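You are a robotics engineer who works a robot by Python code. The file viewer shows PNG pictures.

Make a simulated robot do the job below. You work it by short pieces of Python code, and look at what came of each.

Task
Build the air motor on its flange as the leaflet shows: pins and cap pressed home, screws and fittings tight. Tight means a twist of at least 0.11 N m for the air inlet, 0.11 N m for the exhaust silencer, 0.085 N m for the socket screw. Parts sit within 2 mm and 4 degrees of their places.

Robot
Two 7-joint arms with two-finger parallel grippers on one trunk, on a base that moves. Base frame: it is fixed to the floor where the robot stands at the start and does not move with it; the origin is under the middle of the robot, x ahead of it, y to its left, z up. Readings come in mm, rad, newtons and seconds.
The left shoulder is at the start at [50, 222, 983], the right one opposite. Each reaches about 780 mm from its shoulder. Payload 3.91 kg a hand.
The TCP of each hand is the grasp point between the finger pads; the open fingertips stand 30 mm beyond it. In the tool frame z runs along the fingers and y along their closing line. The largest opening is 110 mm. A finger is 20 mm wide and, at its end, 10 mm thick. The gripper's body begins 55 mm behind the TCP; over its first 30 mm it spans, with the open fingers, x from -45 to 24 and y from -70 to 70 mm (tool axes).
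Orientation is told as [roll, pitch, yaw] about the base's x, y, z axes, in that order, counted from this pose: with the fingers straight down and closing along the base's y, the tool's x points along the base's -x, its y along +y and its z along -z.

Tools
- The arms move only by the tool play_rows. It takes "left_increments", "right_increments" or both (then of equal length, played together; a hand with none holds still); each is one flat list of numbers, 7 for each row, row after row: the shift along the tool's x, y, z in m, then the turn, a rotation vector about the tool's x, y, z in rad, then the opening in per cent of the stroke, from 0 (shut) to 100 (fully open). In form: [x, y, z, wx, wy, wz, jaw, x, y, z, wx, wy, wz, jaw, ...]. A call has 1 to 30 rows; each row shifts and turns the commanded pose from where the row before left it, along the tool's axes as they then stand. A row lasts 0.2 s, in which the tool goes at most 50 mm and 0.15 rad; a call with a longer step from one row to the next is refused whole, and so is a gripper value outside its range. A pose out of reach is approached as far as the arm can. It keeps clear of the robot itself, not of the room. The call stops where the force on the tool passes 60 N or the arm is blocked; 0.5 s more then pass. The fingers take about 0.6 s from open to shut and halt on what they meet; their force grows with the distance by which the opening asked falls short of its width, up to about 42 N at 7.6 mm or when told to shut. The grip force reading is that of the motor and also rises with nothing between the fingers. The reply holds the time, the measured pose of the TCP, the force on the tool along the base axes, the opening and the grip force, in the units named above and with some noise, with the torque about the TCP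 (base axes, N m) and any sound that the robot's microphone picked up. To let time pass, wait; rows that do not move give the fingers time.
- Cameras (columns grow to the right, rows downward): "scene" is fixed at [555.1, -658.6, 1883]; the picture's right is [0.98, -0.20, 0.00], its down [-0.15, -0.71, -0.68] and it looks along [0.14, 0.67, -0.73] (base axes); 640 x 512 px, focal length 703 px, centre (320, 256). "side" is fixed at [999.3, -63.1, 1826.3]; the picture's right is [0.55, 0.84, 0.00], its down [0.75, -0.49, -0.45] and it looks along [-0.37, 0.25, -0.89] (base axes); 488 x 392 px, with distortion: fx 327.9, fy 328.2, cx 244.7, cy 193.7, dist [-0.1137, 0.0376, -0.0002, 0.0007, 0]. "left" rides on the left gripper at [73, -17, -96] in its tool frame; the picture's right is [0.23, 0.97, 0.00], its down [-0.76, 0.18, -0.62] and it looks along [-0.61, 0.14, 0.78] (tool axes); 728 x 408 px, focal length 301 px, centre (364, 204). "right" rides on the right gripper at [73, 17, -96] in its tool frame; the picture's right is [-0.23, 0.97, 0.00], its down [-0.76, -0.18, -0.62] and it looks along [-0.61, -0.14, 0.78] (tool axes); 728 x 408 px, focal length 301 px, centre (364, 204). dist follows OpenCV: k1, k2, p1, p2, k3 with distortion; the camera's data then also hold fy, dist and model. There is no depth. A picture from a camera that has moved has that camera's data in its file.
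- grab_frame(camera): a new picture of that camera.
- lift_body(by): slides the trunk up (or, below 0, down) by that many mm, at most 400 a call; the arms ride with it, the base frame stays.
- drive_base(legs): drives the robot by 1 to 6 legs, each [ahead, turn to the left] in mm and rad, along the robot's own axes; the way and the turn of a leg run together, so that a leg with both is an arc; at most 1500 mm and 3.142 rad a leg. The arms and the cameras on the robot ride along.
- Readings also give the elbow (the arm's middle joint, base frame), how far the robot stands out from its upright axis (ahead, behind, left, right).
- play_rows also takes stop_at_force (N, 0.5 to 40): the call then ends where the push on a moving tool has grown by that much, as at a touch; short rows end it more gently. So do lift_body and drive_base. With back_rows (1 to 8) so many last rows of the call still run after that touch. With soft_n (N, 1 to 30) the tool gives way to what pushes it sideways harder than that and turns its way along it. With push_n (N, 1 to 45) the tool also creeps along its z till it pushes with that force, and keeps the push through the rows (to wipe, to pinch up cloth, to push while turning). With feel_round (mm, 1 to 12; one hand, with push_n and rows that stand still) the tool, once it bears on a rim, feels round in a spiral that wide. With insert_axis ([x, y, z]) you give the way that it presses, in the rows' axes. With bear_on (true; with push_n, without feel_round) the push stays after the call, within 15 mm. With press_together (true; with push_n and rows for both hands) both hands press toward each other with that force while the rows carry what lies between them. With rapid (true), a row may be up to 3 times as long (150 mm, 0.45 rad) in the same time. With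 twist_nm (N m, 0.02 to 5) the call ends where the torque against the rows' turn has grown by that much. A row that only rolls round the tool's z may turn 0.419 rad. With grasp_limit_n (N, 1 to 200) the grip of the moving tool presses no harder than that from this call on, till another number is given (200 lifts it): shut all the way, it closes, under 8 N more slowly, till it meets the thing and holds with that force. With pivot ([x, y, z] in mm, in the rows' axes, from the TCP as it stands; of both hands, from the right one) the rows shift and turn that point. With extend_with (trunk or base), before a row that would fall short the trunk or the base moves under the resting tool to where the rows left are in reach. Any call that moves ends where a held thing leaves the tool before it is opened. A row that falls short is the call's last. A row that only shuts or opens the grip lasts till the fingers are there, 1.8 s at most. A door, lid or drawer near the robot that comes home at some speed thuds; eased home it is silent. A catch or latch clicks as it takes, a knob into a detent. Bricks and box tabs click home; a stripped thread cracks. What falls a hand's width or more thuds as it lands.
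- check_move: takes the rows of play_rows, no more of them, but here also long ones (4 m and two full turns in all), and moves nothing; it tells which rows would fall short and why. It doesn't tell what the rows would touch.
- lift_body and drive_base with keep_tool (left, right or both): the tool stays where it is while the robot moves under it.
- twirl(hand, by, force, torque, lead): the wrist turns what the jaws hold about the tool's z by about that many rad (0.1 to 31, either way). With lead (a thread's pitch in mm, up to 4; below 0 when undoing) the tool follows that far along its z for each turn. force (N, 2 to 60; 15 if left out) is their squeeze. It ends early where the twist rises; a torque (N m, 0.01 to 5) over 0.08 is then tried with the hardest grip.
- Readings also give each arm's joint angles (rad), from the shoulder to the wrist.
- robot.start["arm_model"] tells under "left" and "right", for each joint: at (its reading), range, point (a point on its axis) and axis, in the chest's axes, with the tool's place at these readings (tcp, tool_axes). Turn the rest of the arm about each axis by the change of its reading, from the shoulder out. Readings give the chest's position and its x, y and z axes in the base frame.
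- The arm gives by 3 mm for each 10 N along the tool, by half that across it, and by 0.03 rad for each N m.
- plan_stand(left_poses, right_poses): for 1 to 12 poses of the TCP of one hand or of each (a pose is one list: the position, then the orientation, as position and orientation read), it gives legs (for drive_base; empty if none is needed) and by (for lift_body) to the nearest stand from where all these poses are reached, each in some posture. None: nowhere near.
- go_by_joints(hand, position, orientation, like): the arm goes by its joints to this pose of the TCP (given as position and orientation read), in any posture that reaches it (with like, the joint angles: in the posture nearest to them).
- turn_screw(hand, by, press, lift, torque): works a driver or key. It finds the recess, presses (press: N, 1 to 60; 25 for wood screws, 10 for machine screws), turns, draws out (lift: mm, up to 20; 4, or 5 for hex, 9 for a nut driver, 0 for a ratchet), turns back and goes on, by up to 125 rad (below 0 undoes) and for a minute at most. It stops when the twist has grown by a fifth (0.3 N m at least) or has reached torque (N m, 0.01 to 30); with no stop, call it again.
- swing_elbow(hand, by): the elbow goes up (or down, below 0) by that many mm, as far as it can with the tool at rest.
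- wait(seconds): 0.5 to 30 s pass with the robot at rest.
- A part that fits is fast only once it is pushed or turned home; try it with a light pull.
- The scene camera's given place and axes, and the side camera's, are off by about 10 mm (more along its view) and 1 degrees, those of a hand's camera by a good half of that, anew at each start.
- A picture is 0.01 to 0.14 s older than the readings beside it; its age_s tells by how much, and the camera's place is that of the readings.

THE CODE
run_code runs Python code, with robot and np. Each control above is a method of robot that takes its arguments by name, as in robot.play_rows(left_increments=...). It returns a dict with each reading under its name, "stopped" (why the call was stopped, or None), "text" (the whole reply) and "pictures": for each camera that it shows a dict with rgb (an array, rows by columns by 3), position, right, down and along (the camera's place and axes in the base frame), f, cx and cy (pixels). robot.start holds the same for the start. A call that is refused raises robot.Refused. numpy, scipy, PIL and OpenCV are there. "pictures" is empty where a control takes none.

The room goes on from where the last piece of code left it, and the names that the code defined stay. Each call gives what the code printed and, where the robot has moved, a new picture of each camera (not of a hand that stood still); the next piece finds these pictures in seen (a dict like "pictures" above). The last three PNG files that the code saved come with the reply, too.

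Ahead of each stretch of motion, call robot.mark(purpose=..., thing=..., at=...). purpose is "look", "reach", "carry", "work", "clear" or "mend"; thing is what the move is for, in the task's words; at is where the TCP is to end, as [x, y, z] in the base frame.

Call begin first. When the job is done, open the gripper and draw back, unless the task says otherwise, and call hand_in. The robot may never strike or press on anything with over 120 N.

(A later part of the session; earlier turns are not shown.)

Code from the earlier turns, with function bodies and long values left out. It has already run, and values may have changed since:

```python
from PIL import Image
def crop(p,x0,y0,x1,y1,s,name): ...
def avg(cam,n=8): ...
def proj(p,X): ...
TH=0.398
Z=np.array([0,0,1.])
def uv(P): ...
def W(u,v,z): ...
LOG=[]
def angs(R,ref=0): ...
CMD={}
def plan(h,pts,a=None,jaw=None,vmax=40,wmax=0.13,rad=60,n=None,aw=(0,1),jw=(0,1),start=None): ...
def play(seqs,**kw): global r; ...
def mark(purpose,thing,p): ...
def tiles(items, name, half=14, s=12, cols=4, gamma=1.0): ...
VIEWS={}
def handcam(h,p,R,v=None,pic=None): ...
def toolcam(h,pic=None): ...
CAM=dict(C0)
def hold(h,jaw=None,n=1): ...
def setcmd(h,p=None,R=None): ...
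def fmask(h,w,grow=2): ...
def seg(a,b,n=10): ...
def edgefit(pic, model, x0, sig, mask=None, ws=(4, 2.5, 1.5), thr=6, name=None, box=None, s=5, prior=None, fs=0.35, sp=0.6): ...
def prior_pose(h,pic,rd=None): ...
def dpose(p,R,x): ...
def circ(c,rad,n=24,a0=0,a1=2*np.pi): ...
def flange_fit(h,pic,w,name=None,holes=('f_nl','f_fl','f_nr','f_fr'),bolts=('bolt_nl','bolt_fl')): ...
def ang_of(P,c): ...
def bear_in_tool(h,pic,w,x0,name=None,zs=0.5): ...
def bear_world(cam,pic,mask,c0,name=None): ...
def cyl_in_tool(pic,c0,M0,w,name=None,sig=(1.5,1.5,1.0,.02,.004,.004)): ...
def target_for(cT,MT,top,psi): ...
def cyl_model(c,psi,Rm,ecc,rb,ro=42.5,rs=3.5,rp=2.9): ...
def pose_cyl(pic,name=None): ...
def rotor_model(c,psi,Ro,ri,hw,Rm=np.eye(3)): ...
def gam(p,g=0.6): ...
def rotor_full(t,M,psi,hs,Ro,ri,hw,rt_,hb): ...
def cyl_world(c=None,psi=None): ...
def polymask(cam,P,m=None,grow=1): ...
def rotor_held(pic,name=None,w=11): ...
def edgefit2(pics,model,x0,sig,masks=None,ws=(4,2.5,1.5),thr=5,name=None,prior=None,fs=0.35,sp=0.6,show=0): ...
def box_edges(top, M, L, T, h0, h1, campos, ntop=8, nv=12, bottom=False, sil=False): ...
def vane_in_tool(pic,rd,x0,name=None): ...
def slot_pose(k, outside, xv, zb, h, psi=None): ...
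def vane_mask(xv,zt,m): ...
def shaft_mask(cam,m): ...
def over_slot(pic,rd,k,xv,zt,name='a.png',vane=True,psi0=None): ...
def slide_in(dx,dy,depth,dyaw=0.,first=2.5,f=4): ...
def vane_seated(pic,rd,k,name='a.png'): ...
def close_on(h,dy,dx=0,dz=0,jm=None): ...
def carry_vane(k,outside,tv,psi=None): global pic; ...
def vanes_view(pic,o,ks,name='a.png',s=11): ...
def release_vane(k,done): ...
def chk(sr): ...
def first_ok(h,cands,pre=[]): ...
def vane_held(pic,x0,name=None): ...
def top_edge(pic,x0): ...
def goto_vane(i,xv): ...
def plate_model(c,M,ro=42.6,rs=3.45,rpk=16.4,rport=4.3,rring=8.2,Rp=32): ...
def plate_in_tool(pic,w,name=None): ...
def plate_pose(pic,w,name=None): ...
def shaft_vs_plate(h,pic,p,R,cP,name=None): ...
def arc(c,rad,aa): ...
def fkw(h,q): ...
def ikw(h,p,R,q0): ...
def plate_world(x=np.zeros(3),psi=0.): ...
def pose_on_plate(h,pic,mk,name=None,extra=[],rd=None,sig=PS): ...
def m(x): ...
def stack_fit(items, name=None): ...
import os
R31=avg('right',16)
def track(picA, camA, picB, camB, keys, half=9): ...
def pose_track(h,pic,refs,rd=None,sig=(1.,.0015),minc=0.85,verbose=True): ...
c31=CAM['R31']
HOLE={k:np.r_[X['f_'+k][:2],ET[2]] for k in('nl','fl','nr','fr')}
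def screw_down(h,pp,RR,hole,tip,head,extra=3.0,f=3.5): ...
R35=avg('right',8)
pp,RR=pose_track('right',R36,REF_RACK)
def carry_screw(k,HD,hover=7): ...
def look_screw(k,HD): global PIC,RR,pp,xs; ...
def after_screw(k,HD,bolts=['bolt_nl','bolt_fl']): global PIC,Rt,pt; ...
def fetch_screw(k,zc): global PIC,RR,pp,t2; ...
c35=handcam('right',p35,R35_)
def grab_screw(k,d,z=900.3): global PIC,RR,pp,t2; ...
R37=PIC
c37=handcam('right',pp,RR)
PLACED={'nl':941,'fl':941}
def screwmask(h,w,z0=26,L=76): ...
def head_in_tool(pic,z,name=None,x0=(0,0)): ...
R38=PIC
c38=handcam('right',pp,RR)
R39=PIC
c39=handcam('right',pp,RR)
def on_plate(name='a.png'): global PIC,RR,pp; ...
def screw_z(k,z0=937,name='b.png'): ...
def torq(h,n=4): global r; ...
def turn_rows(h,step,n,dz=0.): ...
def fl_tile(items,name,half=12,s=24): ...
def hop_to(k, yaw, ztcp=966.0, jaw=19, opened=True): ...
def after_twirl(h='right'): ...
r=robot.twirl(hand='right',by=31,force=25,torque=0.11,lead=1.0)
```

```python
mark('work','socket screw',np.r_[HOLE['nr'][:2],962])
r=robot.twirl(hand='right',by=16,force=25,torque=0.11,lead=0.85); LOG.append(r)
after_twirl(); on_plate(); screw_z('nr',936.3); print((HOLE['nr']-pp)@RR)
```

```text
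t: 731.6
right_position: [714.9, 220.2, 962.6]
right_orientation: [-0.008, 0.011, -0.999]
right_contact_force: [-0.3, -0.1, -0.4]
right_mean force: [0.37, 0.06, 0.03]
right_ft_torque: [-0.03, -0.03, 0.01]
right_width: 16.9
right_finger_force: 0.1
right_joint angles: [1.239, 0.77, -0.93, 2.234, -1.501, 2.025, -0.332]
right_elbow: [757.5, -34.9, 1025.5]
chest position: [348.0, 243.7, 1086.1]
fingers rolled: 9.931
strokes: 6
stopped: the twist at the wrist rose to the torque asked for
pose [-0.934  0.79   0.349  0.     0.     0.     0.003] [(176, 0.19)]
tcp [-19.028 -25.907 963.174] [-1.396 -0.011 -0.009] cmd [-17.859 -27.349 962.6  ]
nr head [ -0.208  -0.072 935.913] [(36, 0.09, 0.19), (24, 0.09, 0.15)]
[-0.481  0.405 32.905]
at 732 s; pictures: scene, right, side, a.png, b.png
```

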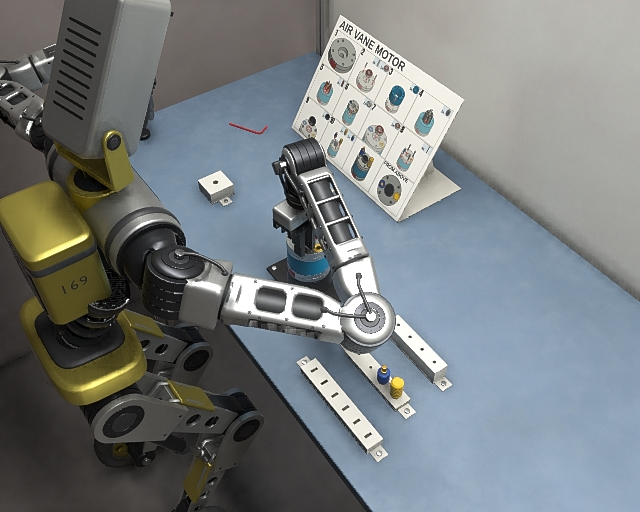

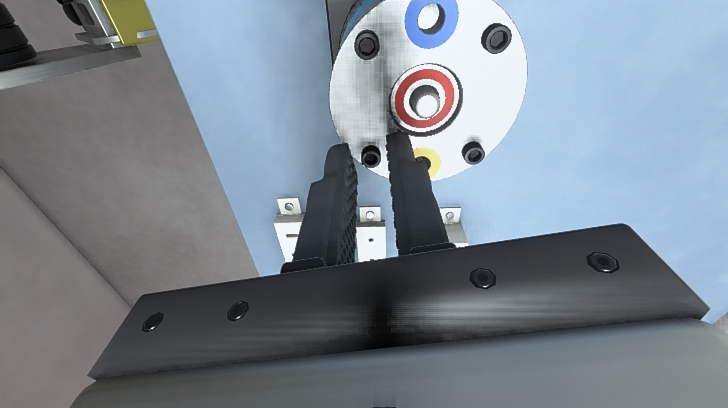

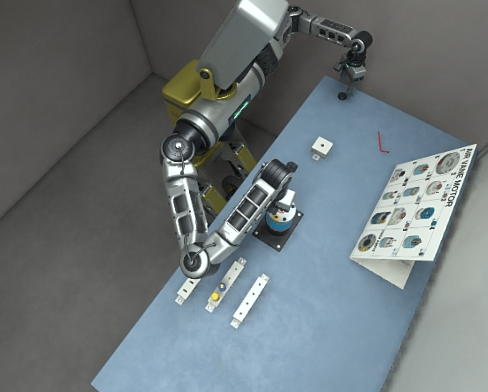

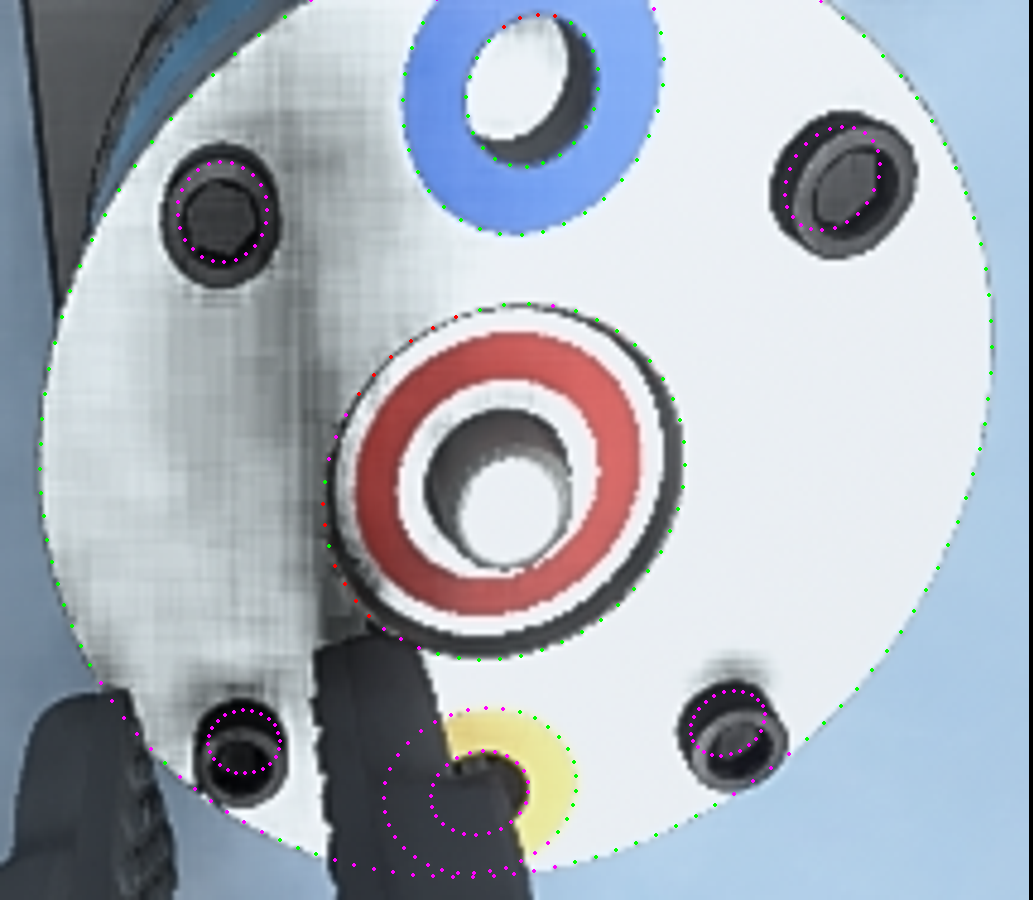

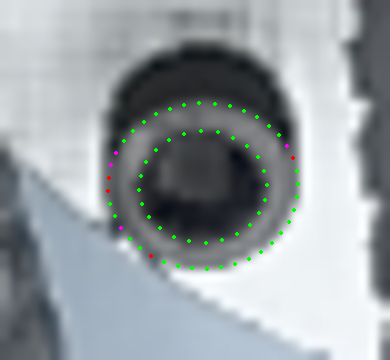

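```python
PLACED['nr']=936.5
L31=avg('left',24); sc=avg('scene',16); sd=avg('side',16)
crop(gam(L31,.55),312,62,412,162,10,'a.png')
pl,Rl=prior_pose('left',L31); cl=handcam('left',pl,Rl); print(uv(pl),angs(Rl,0.9))
C0=W(-60,636.5,812)
qs=proj(CAM['scene'],C0)[0]; qd=proj(CAM['side'],C0)[0]; print(qs,qd)
tiles([(sc,qs,'scene'),(sd,qd,'side')],'b.png',half=16,s=18,cols=2,gamma=.7)
print(VIEWS['L20']['p'],VIEWS['L20'].get('d'))
for nm in ['L19','L18','L13','L1']:
    p_=globals()[nm]; c_=CAM.get(nm,p_); print(nm,proj(c_,C0))
print(proj(CAM['left'],C0))
```

```text
[-61.599 636.258 889.749] [ 0.9   -0.002  0.006]
[143.112 133.278] [342.495  95.652]
[417.412 814.986 889.549] [ 0. -0. -0. -0. -0. -0.]
L19 [[942.693 243.662]]
L18 [[942.801 243.62 ]]
L13 [[580.248 290.08 ]]
L1 [[ 620.572 -136.847]]
[[755.85   86.621]]
at 732 s; pictures: a.png, b.png
```

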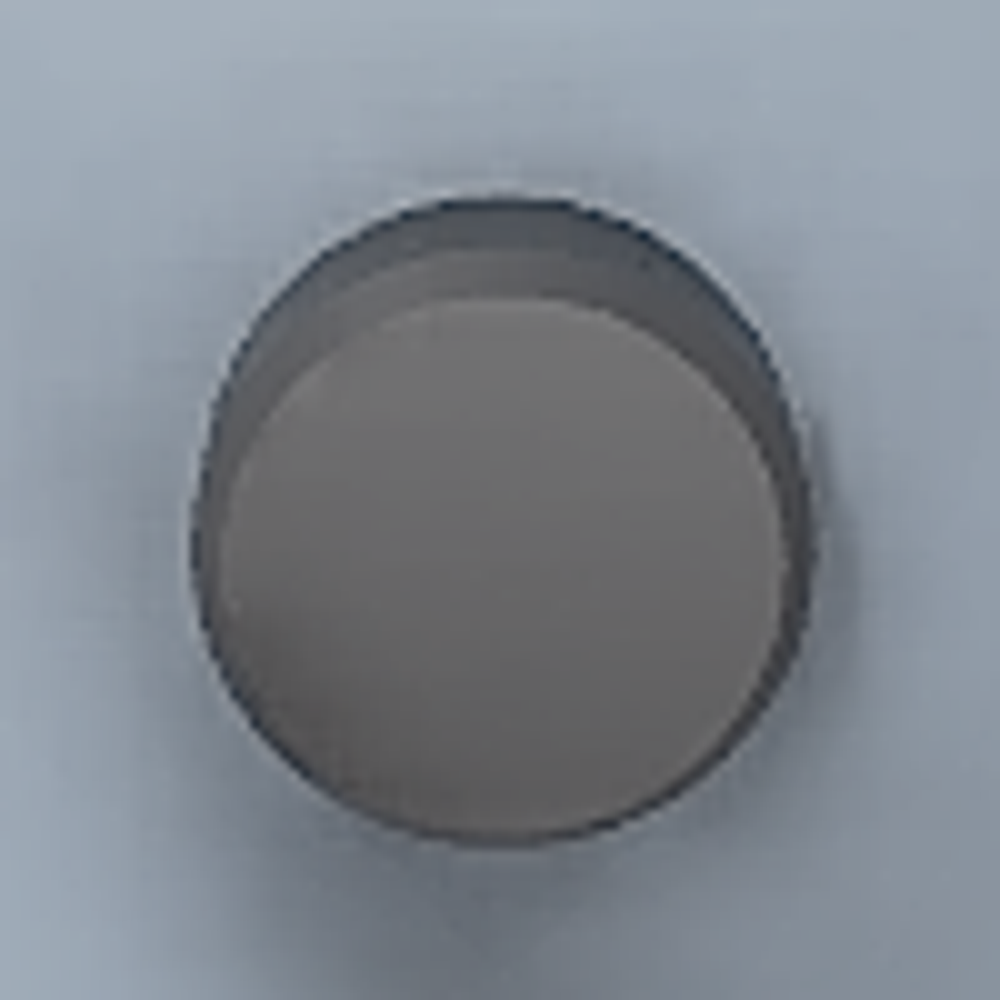

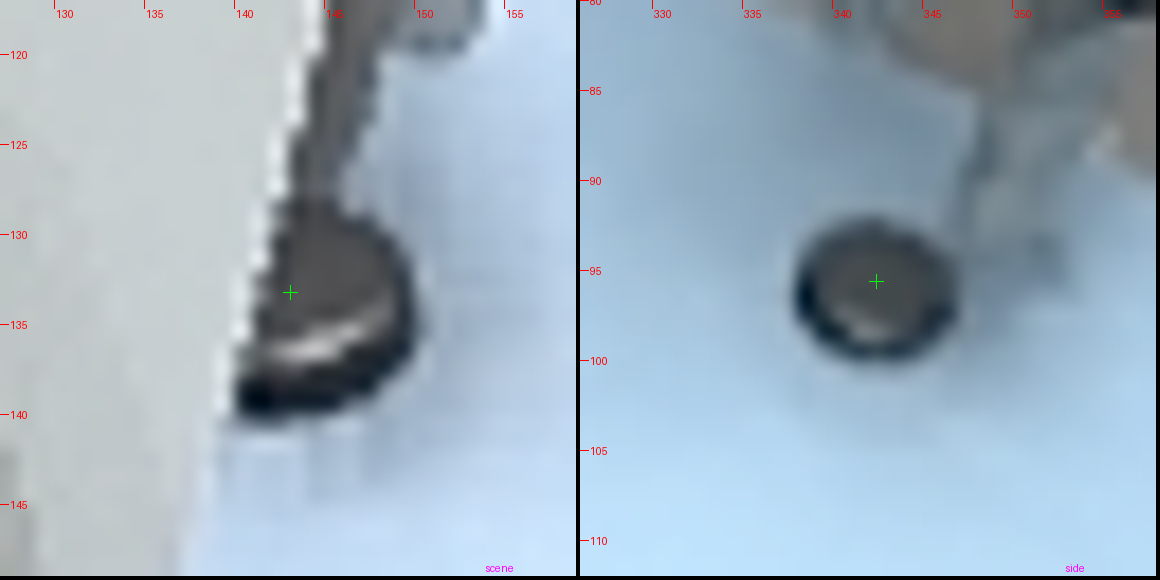

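```python
import json,glob
fs=sorted(glob.glob('pics/*_right.json'),key=lambda f:int(os.path.basename(f).split('_')[0]))
print(json.load(open(fs[-1])))
grp={}
for f in fs[-330:]:
    j=json.load(open(f)); key=tuple(np.round(j['along'],2)); grp.setdefault(key,[]).append(f)
for k,v in grp.items(): print(k,len(v),v[0])
```

```text
{'position': [689.4, 290.6, 1059.6], 'right': [0.9414, 0.3371, -0.0109], 'down': [0.2716, -0.7388, 0.6168], 'along': [0.1999, -0.5836, -0.7871], 'f': 301.1, 'cx': 364.0, 'cy': 204.0, 'age_s': 0.037}
(np.float64(0.27), np.float64(-0.56), np.float64(-0.78)) 156 pics/528_right.json
(np.float64(-0.05), np.float64(0.63), np.float64(-0.78)) 9 pics/710_right.json
(np.float64(-0.6), np.float64(-0.13), np.float64(-0.79)) 34 pics/720_right.json
(np.float64(-0.59), np.float64(0.18), np.float64(-0.79)) 41 pics/760_right.json
(np.float64(-0.57), np.float64(0.24), np.float64(-0.79)) 9 pics/804_right.json
(np.float64(-0.33), np.float64(-0.53), np.float64(-0.78)) 9 pics/816_right.json
(np.float64(-0.37), np.float64(0.49), np.float64(-0.79)) 9 pics/826_right.json
(np.float64(0.24), np.float64(-0.59), np.float64(-0.77)) 9 pics/836_right.json
(np.float64(0.23), np.float64(-0.58), np.float64(-0.78)) 9 pics/847_right.json
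(np.float64(-0.22), np.float64(0.59), np.float64(-0.78)) 9 pics/857_right.json
(np.float64(0.21), np.float64(-0.58), np.float64(-0.79)) 9 pics/867_right.json
(np.float64(0.21), np.float64(-0.58), np.float64(-0.78)) 9 pics/878_right.json
(np.float64(-0.3), np.float64(0.55), np.float64(-0.78)) 9 pics/888_right.json
(np.float64(0.2), np.float64(-0.58), np.float64(-0.79)) 9 pics/898_right.json
at 732 s; pictures: none, as the robot has not moved
```

```python
def stored(first):
    for v in grp.values():
        if v[0]==first: return np.mean([np.array(Image.open(f.replace('.json','.png')).convert('RGB'),float) for f in v],0).astype(np.uint8)
a=stored('pics/826_right.json'); b=stored('pics/857_right.json')
I1=Image.fromarray(a[235:355,0:130]).rotate(0).resize((780,720),Image.BICUBIC).rotate(180)
I2=Image.fromarray(b[215:300,85:185]).resize((700,595),Image.BICUBIC).rotate(180)
O=Image.new('RGB',(1480,720)); O.paste(I1,(0,0)); O.paste(I2,(780,0)); O.save('a.png')
# cap model: top face, chamfer foot, lower edge
az=ang_of(cl['position'],C0)
def cap_model(x,cam,az):
    c=W(x[0],x[1],0)
    return [circ(c+Z*x[2],x[3],60),circ(c+Z*(x[2]-x[5]),x[4],30,a0=az-0.9,a1=az+0.9),circ(c+Z*x[6],x[4],40,a0=az-1.35,a1=az+1.35),circ(c+Z*(x[2]-x[5]),x[4],24,a0=az+1.6,a1=az+2.2),circ(c+Z*(x[2]-x[5]),x[4],24,a0=az-2.2,a1=az-1.6)]
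g=gam(L31,.55)
for zb in (800,804):
    x,sdv,info=edgefit(g,lambda x:(cl,cap_model(x,cl,az)),[-60-(zb-800)*0.3,636.5,zb+10,16.5,18.3,2,zb],[3,3,3,2,2,1,.01],None,ws=(4,2.5,1.5),thr=1.2,name='b.png'); print(x,info)
```

```text
[-59.719 640.125 805.755  19.267  20.23    4.017 800.   ] [(54, 0.01, 0.13), (30, 0.75, 0.75), (34, -0.22, 0.28), (24, -0.2, 0.38), (24, 0.01, 0.39)]
[-60.999 637.286 816.656  16.782  18.405   3.388 804.   ] [(55, -0.02, 0.25), (21, 0.08, 0.12), (40, -0.01, 0.09), (24, 0.0, 0.05), (24, -0.02, 0.05)]
at 732 s; pictures: a.png, b.png
```

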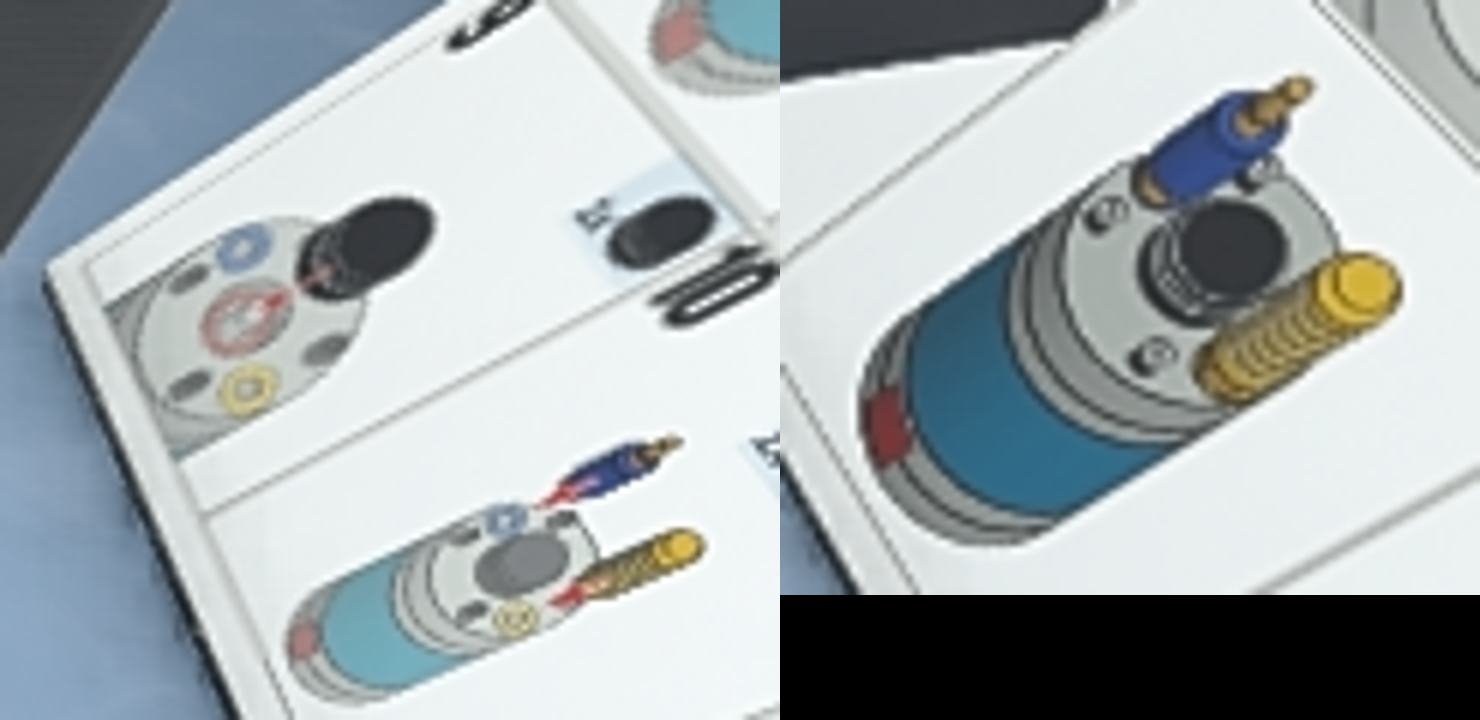

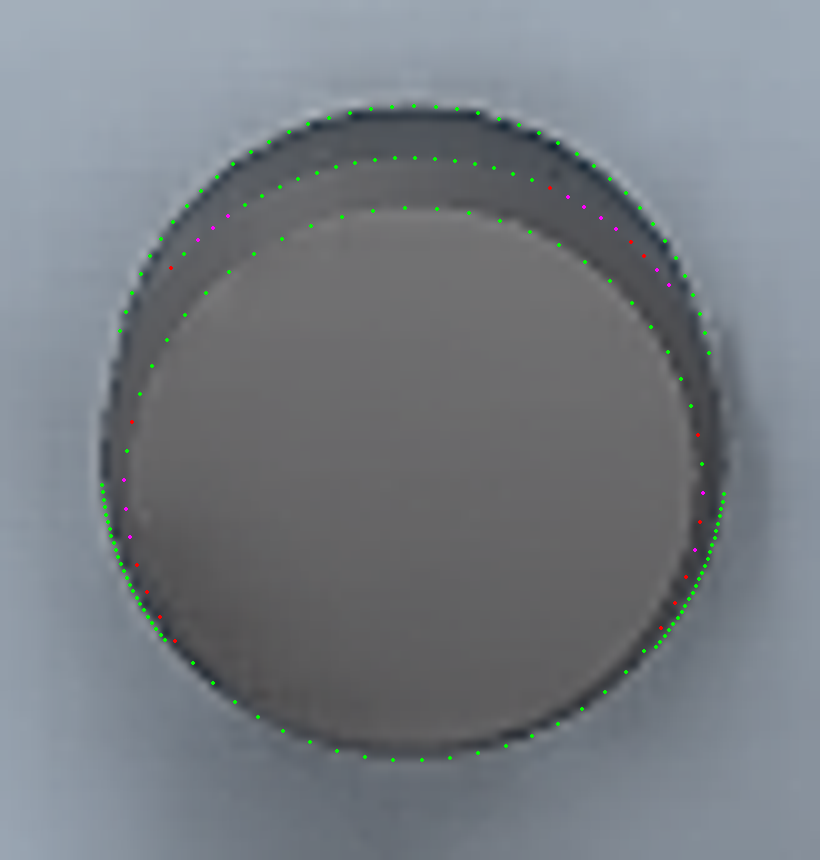

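```python
CAPX=x.copy()
views=[(R31,c31),(R35,c35),(R37,c37),(R38,c38),(R39,c39)]
def fit_model(x,cam):
    b=W(x[0],x[1],0); y=W(x[2],x[3],0)
    az=ang_of(cam['position'],b); ay=ang_of(cam['position'],y)
    o=[circ(b+Z*x[4],x[5],24),                                   # nipple top
       circ(b+Z*x[6],x[7],24,a0=az-1.9,a1=az+1.9),               # body top edge
       circ(b+Z*x[8],x[7],12,a0=az-1.0,a1=az+1.0),               # body bottom edge
       circ(y+Z*x[9],x[10],20,a0=ay-1.5,a1=ay+1.5),              # yellow top face
       circ(y+Z*x[11],x[12],20,a0=ay+1.7,a1=ay+4.6)]
    for c_,z0,z1,rr,a_ in((b,x[8],x[6],x[7],az),(y,825,x[11]-2,x[13],ay)):
        ha=np.arccos(rr/np.linalg.norm((cam['position']-c_)[:2]))
        for s_ in(-1,1):
            e=rr*np.array([np.cos(a_+s_*ha+TH),np.sin(a_+s_*ha+TH),0]); o.append(seg(c_+e+Z*z0,c_+e+Z*z1,8))
    return o
x0=[-25.5,-279.7,-25.7,-315,856.5,3.6,842,10,818,854.6,7.8,852,9.8,9.6]
xf,sdv,info=edgefit2([gam(p,.8) for p,c in views[1:4]],lambda x:[(c,fit_model(x,c)) for p,c in views[1:4]],x0,[1,1,1,1,2,1,3,1,3,2,1,2,1,1],ws=(4,3,2,1.5),name='a.png',thr=3)
print(xf.round(2),sdv.round(2),info)
```

```text
[ -24.57 -278.23  -24.74 -313.87  858.78    4.1   842.88   11.24  821.64  856.59    8.58  854.63   11.01   11.37] [0.13 0.1  0.17 0.2  0.24 0.05 0.28 0.05 0.37 0.34 0.12 0.36 0.16 0.07] [(127, 0.17), (125, 0.31), (130, 0.2)]
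at 732 s; pictures: a.png
```

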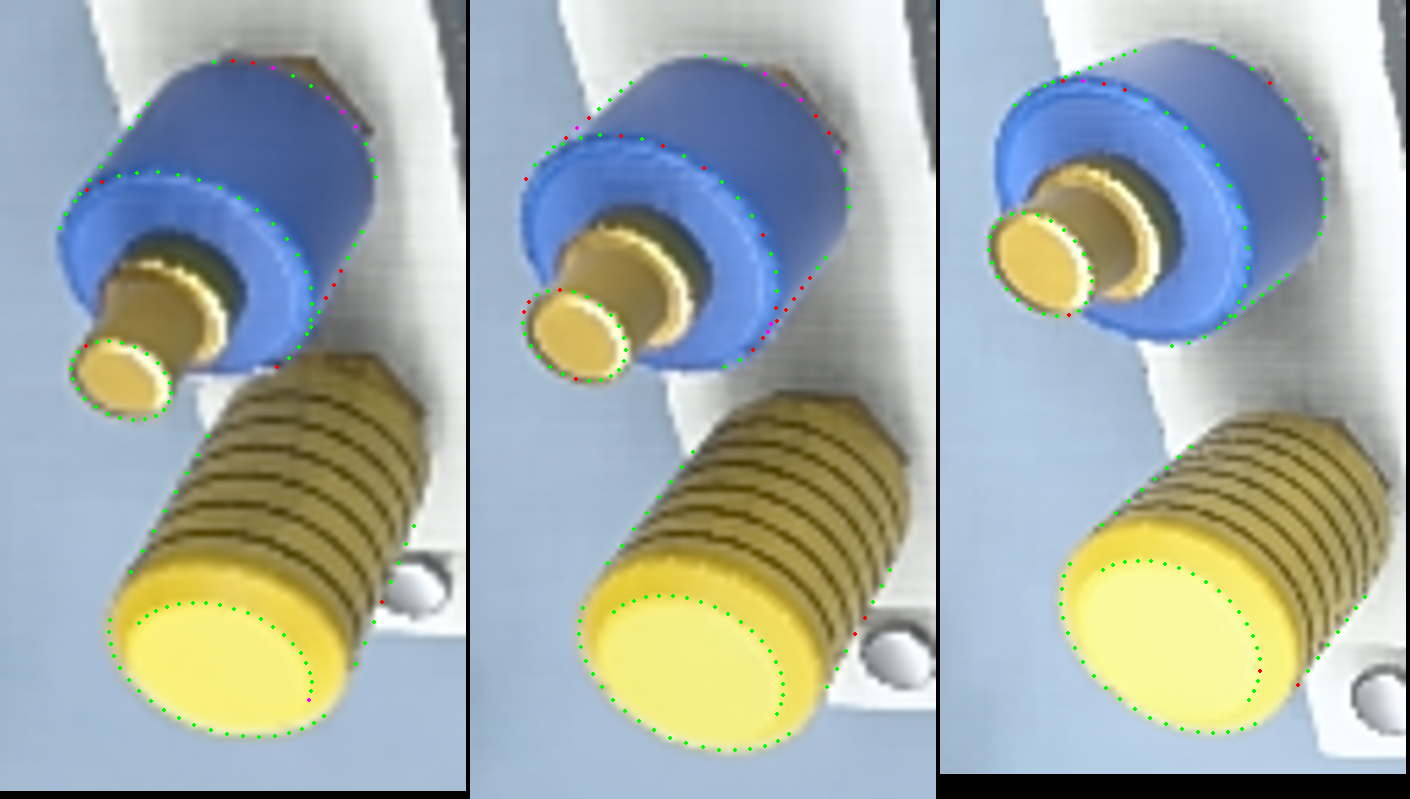

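```python
BLU=W(-25.3,-279.3,0); YEL=W(-25.5,-314.7,0)
c=CMD['right']['p'].copy(); off=c-pp; print(uv(c)-uv(pp))
p=BLU+Z*859.5+np.r_[off[:2],0]*0.7
sr=plan('right',[c+Z*32, W(-22,-190,975), np.r_[p[:2],925], p],a=[-1.45,0,0],jaw=34,rad=30,jw=(0.25,0.7))
sr+=[sr[-1]]
sr=first_ok('right',[('a',sr)])
print(np.array([uv(s['p']) for s in sr]).round(0).tolist())
capc=W(CAPX[0],CAPX[1],0); tgt=capc+Z*837.0
pL=CMD['left']['p']+(tgt-pl); print((tgt-pl)@Rl)
sl=plan('left',[pL],jaw=46,n=7)
sl=first_ok('left',[('a',sl)])
mark('reach','cap',tgt)
play({'right':sr,'left':sl})
L32=avg('left',16); R40=avg('right',12)
pl2,Rl2=prior_pose('left',L32); cl2=handcam('left',pl2,Rl2); print(uv(pl2))
crop(gam(L32,.55),282,80,442,220,7,'a.png')
crop(gam(R40,.8),290,80,450,240,6,'b.png')
```

```text
[ 1.168 -1.442 -0.574]
path a 14
[[-18.0, -27.0, 967.0], [-18.0, -29.0, 982.0], [-18.0, -50.0, 991.0], [-19.0, -84.0, 988.0], [-20.0, -122.0, 983.0], [-21.0, -160.0, 979.0], [-22.0, -197.0, 969.0], [-23.0, -231.0, 952.0], [-24.0, -264.0, 933.0], [-24.0, -280.0, 904.0], [-24.0, -280.0, 879.0], [-24.0, -280.0, 864.0], [-24.0, -280.0, 860.0], [-24.0, -280.0, 860.0]]
[-1.299 -0.149 52.746]
path a 7
right t 734.6 uvz [ -25.3 -279.9  859.9] meas-cmd [-0.8  0.4  0.4] ang [ 0.006 -0.005 -0.001] F [0.2, 0.0, 0.5] T [-0.01, -0.01, -0.01] w 36.7 g 0.0 q [1.18, 1.634, -1.321, 2.056, -1.611, 1.436, -1.264] chz 1086.7
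left t 734.6 uvz [-60.9 636.1 837.3] meas-cmd [-1.6 -1.4  0. ] ang [ 0.    -0.002  0.007] F [0.5, -0.9, 0.1] T [0.0, -0.01, 0.01] w 50.7 g 0.0 q [2.075, 1.824, -2.173, 1.909, -1.723, 1.513, -2.119] chz 1086.7
[-60.451 637.093 836.648]
at 735 s; pictures: scene, right, left, side, a.png, b.png
```

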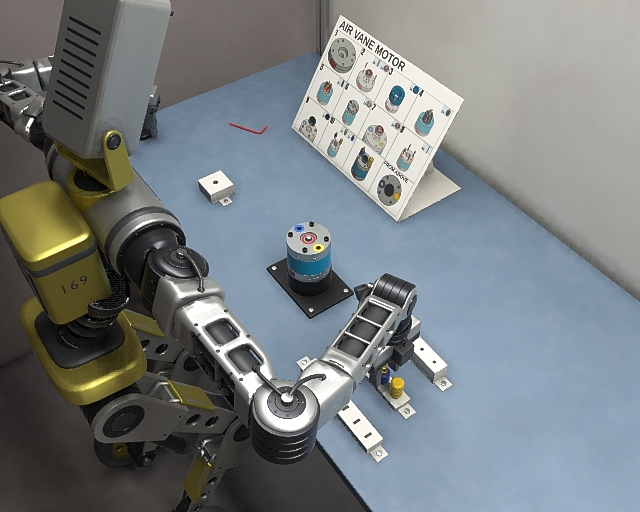

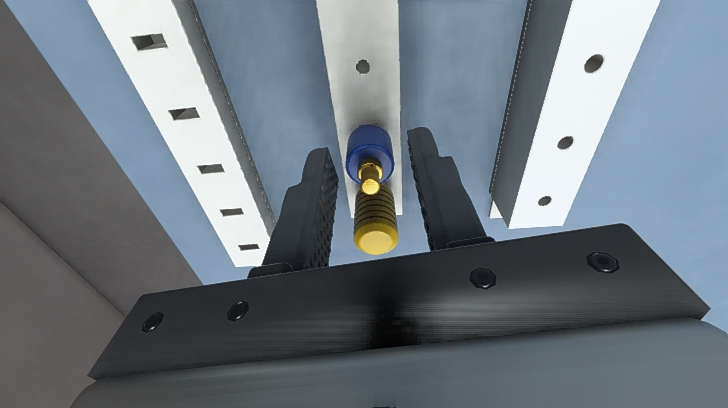

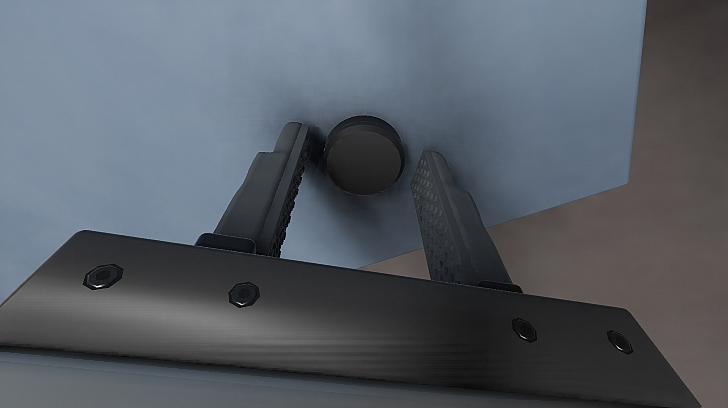

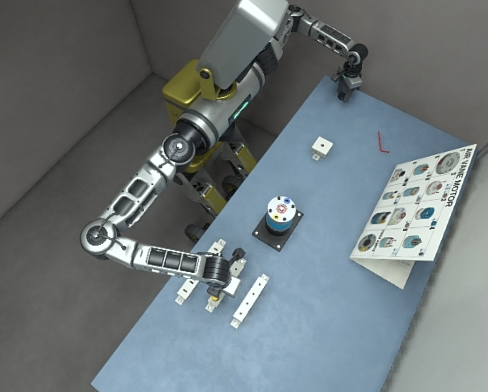

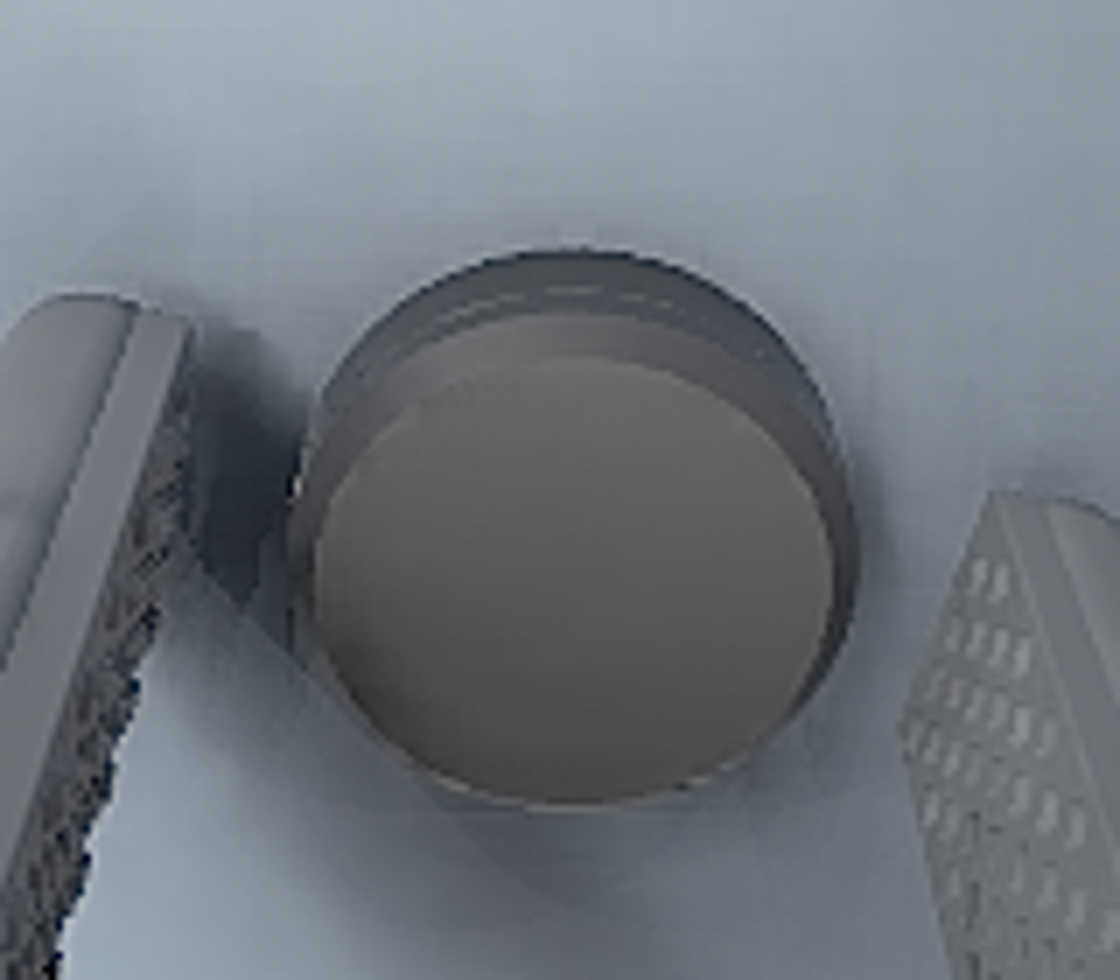

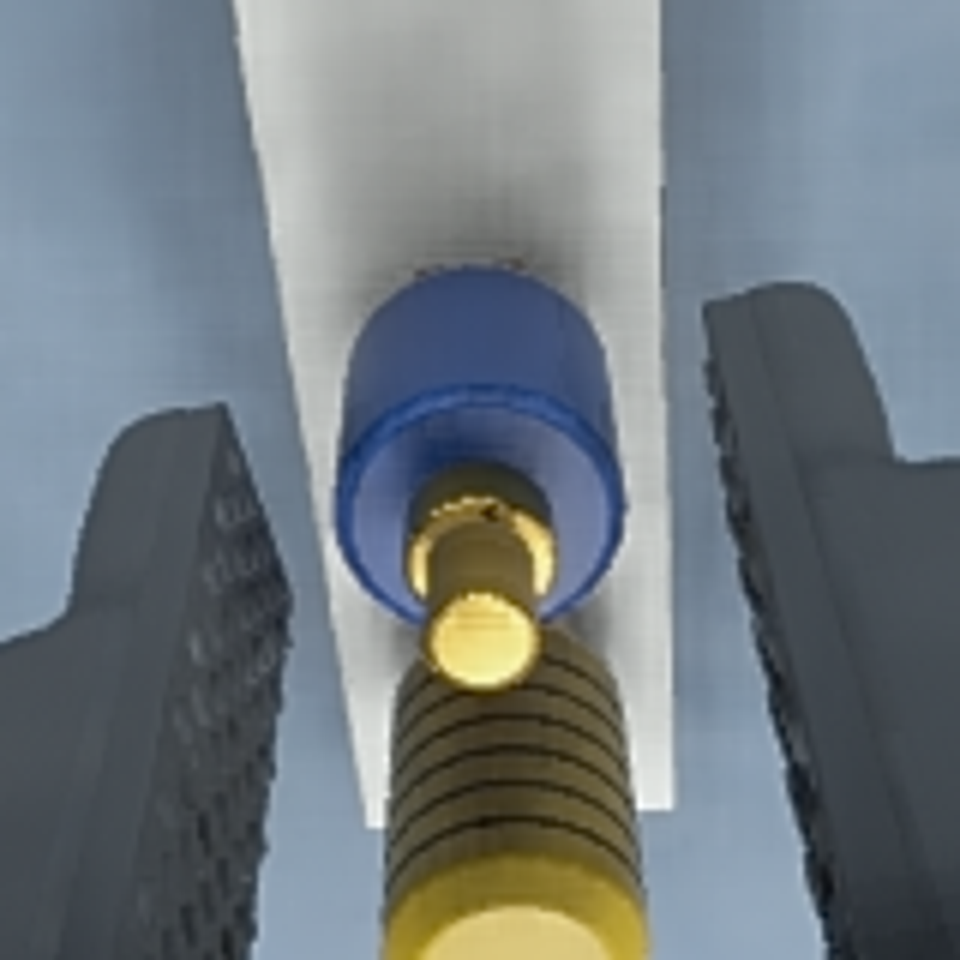

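```python
g1=gam(L31,.55); g2=gam(L32,.55)
def m2(x):
    c2=handcam('left',pl2+x[7:10],Rl2)
    return [(cl,cap_model(x,cl,az)),(c2,cap_model(x,c2,az))]
x,sdv,info=edgefit2([g1,g2],m2,list(CAPX)+[0,0,0],[3,3,3,2,2,1,3,.5,.5,.5],[None,fmask('left',50.7,1)],ws=(4,2.5,1.5),thr=1.2,name='a.png'); print(x,sdv,info)
CAPX2=x; pl2c=pl2+x[7:10]
print('cap top in tool',(W(x[0],x[1],x[2])-pl2c)@Rl2,'lower edge',(W(x[0],x[1],x[6])-pl2c)@Rl2)
```

```text
[-60.851 637.594 815.728  16.849  18.484   3.172 803.108  -0.311   0.092   0.178] [0.253 0.538 1.37  0.151 0.164 0.17  1.475 0.062 0.149 0.407] [(164, 0.09), (150, 0.12)]
cap top in tool [-0.176  0.161 21.1  ] lower edge [-0.198  0.079 33.719]
at 735 s; pictures: a.png
```

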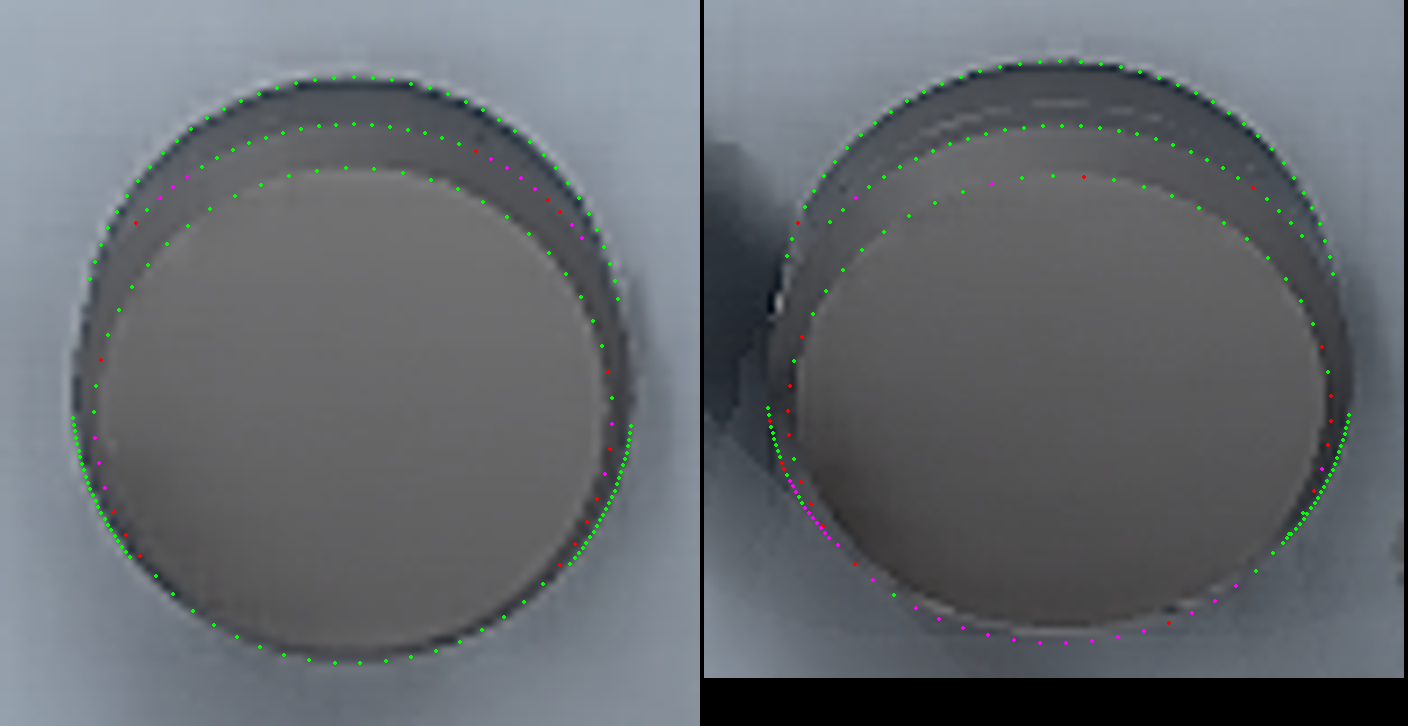

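```python
pr,Rr=prior_pose('right',R40); cr=handcam('right',pr,Rr); print(uv(pr))
def blue_model(x,cam):
    b=W(x[0],x[1],0); az=ang_of(cam['position'],b)
    o=[circ(b+Z*x[2],x[3],24),circ(b+Z*x[4],x[5],24,a0=az+1.2,a1=az+2.5),circ(b+Z*x[4],x[5],24,a0=az-2.5,a1=az-1.2),circ(b+Z*x[6],x[5],20,a0=az-1.2,a1=az+1.2)]
    ha=np.arccos(x[5]/np.linalg.norm((cam['position']-b)[:2]))
    for s_ in(-1,1):
        e=x[5]*np.array([np.cos(az+s_*ha+TH),np.sin(az+s_*ha+TH),0]); o.append(seg(b+e+Z*x[6],b+e+Z*x[4],8))
    return o
# R31 is the well-posed far view; the near view's pose may shift a little
def m3(x):
    c2=handcam('right',pr+x[7:10],Rr)
    return [(c31,blue_model(x,c31)),(c2,blue_model(x,c2))]
xb,sdv,info=edgefit2([gam(R31,.8),gam(R40,.8)],m3,[-25.3,-279.3,857,4.1,841,11.3,820,0,0,0],[1,1,2,1,2,1,3,.6,.6,.6],None,ws=(4,2.5,1.5),thr=3,name='a.png'); print(xb,sdv,info)
prc=pr+xb[7:10]; print('inlet nipple top in tool',(W(xb[0],xb[1],xb[2])-prc)@Rr,'rack top',(W(xb[0],xb[1],811)-prc)@Rr)
```

```text
[ -25.199 -279.931  860.156]
[ -25.489 -279.505  856.811    3.863  839.977   11.382  819.413    0.251    0.093    0.395] [0.32  0.545 0.581 0.081 0.665 0.078 0.753 0.224 0.356 0.406] [(103, 0.2), (103, 0.11)]
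inlet nipple top in tool [ 0.487 -0.492  3.742] rack top [ 0.271 -0.423 49.553]
at 735 s; pictures: a.png
```

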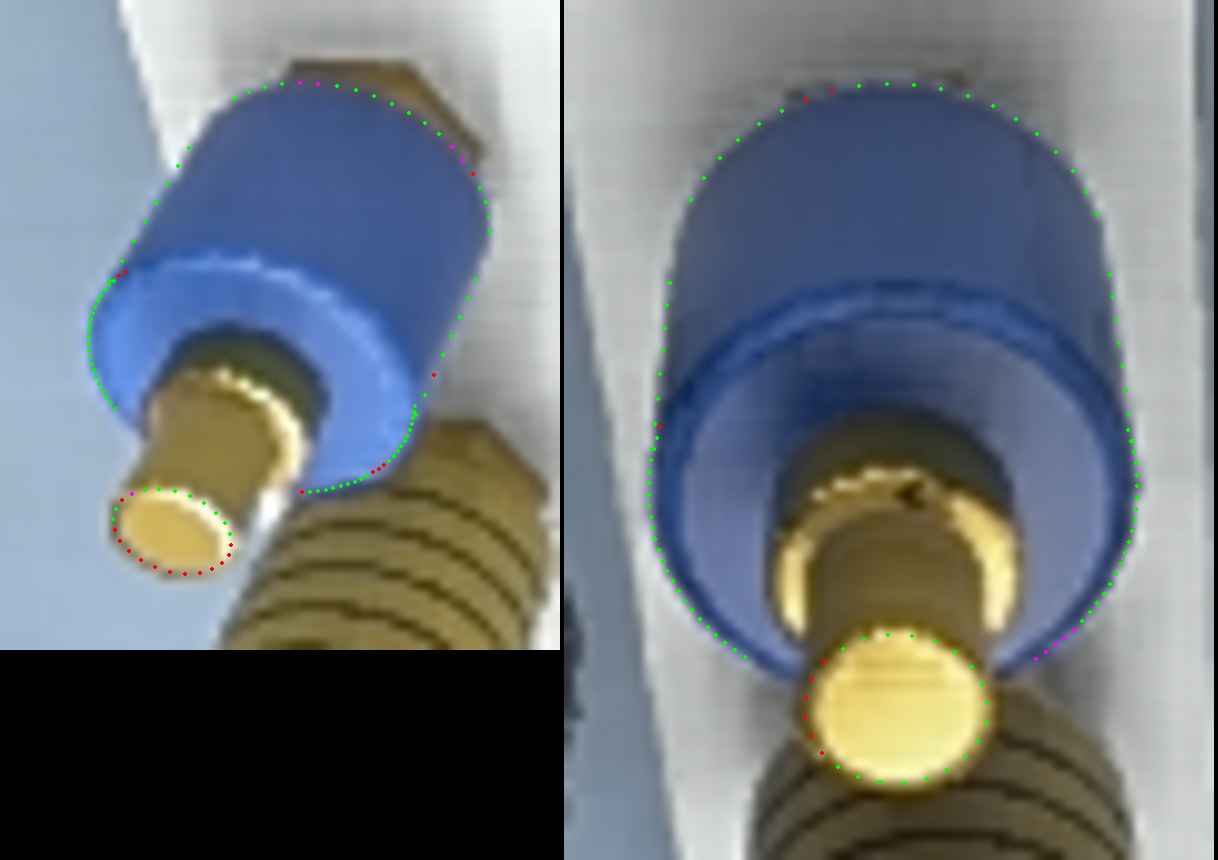

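```python
mark('reach','cap',tgt)
play({'left':hold('left',0,1)})
L33=avg('left',16)
TCL=toolcam('left')
def cap_tool(x):
    c=np.array([x[0],x[1],0.]); a0=-TH+np.arctan2(TCL['position'][1]-x[1],TCL['position'][0]-x[0])
    return [circ(c+[0,0,x[2]],x[3],60),circ(c+[0,0,x[2]+x[5]],x[4],30,a0=a0-0.9,a1=a0+0.9),circ(c+[0,0,x[2]+x[6]],x[4],40,a0=a0-1.2,a1=a0+1.2)]
def cap_in_tool(pic,x0,name='a.png',sig=[1.5,1,1,.5,.1,.5,.5]):
    x,sdv,info=edgefit(gam(pic,.55),lambda x:(TCL,cap_tool(x)),x0,sig,fmask('left',r['left_width'],1),ws=(2.5,1.5,1.2),thr=1.2,name=name); print(x,sdv,info); return x
xc=cap_in_tool(L33,[0.,0.1,21.1,16.4,18.48,3.1,12.6])
```

```text
left t 735.5 uvz [-60.9 636.2 837.2] meas-cmd [-1.6 -1.4 -0.1] ang [ 0.    -0.002  0.007] F [0.2, 0.8, -0.8] T [-0.01, 0.02, -0.02] w 35.5 g 42.4 q [2.075, 1.824, -2.173, 1.909, -1.723, 1.513, -2.119] chz 1086.7
>> None {'left_mean force': [0.28, -0.02, -0.24], 'right_mean force': [-0.2, -0.09, 0.11]}
[-0.47  -0.046 22.415 16.547 18.401  2.58  12.095] [0.359 0.097 0.619 0.098 0.088 0.26  0.309] [(50, -0.01, 0.12), (29, 0.01, 0.11), (37, -0.0, 0.1)]
at 736 s; pictures: scene, left, side, a.png
```

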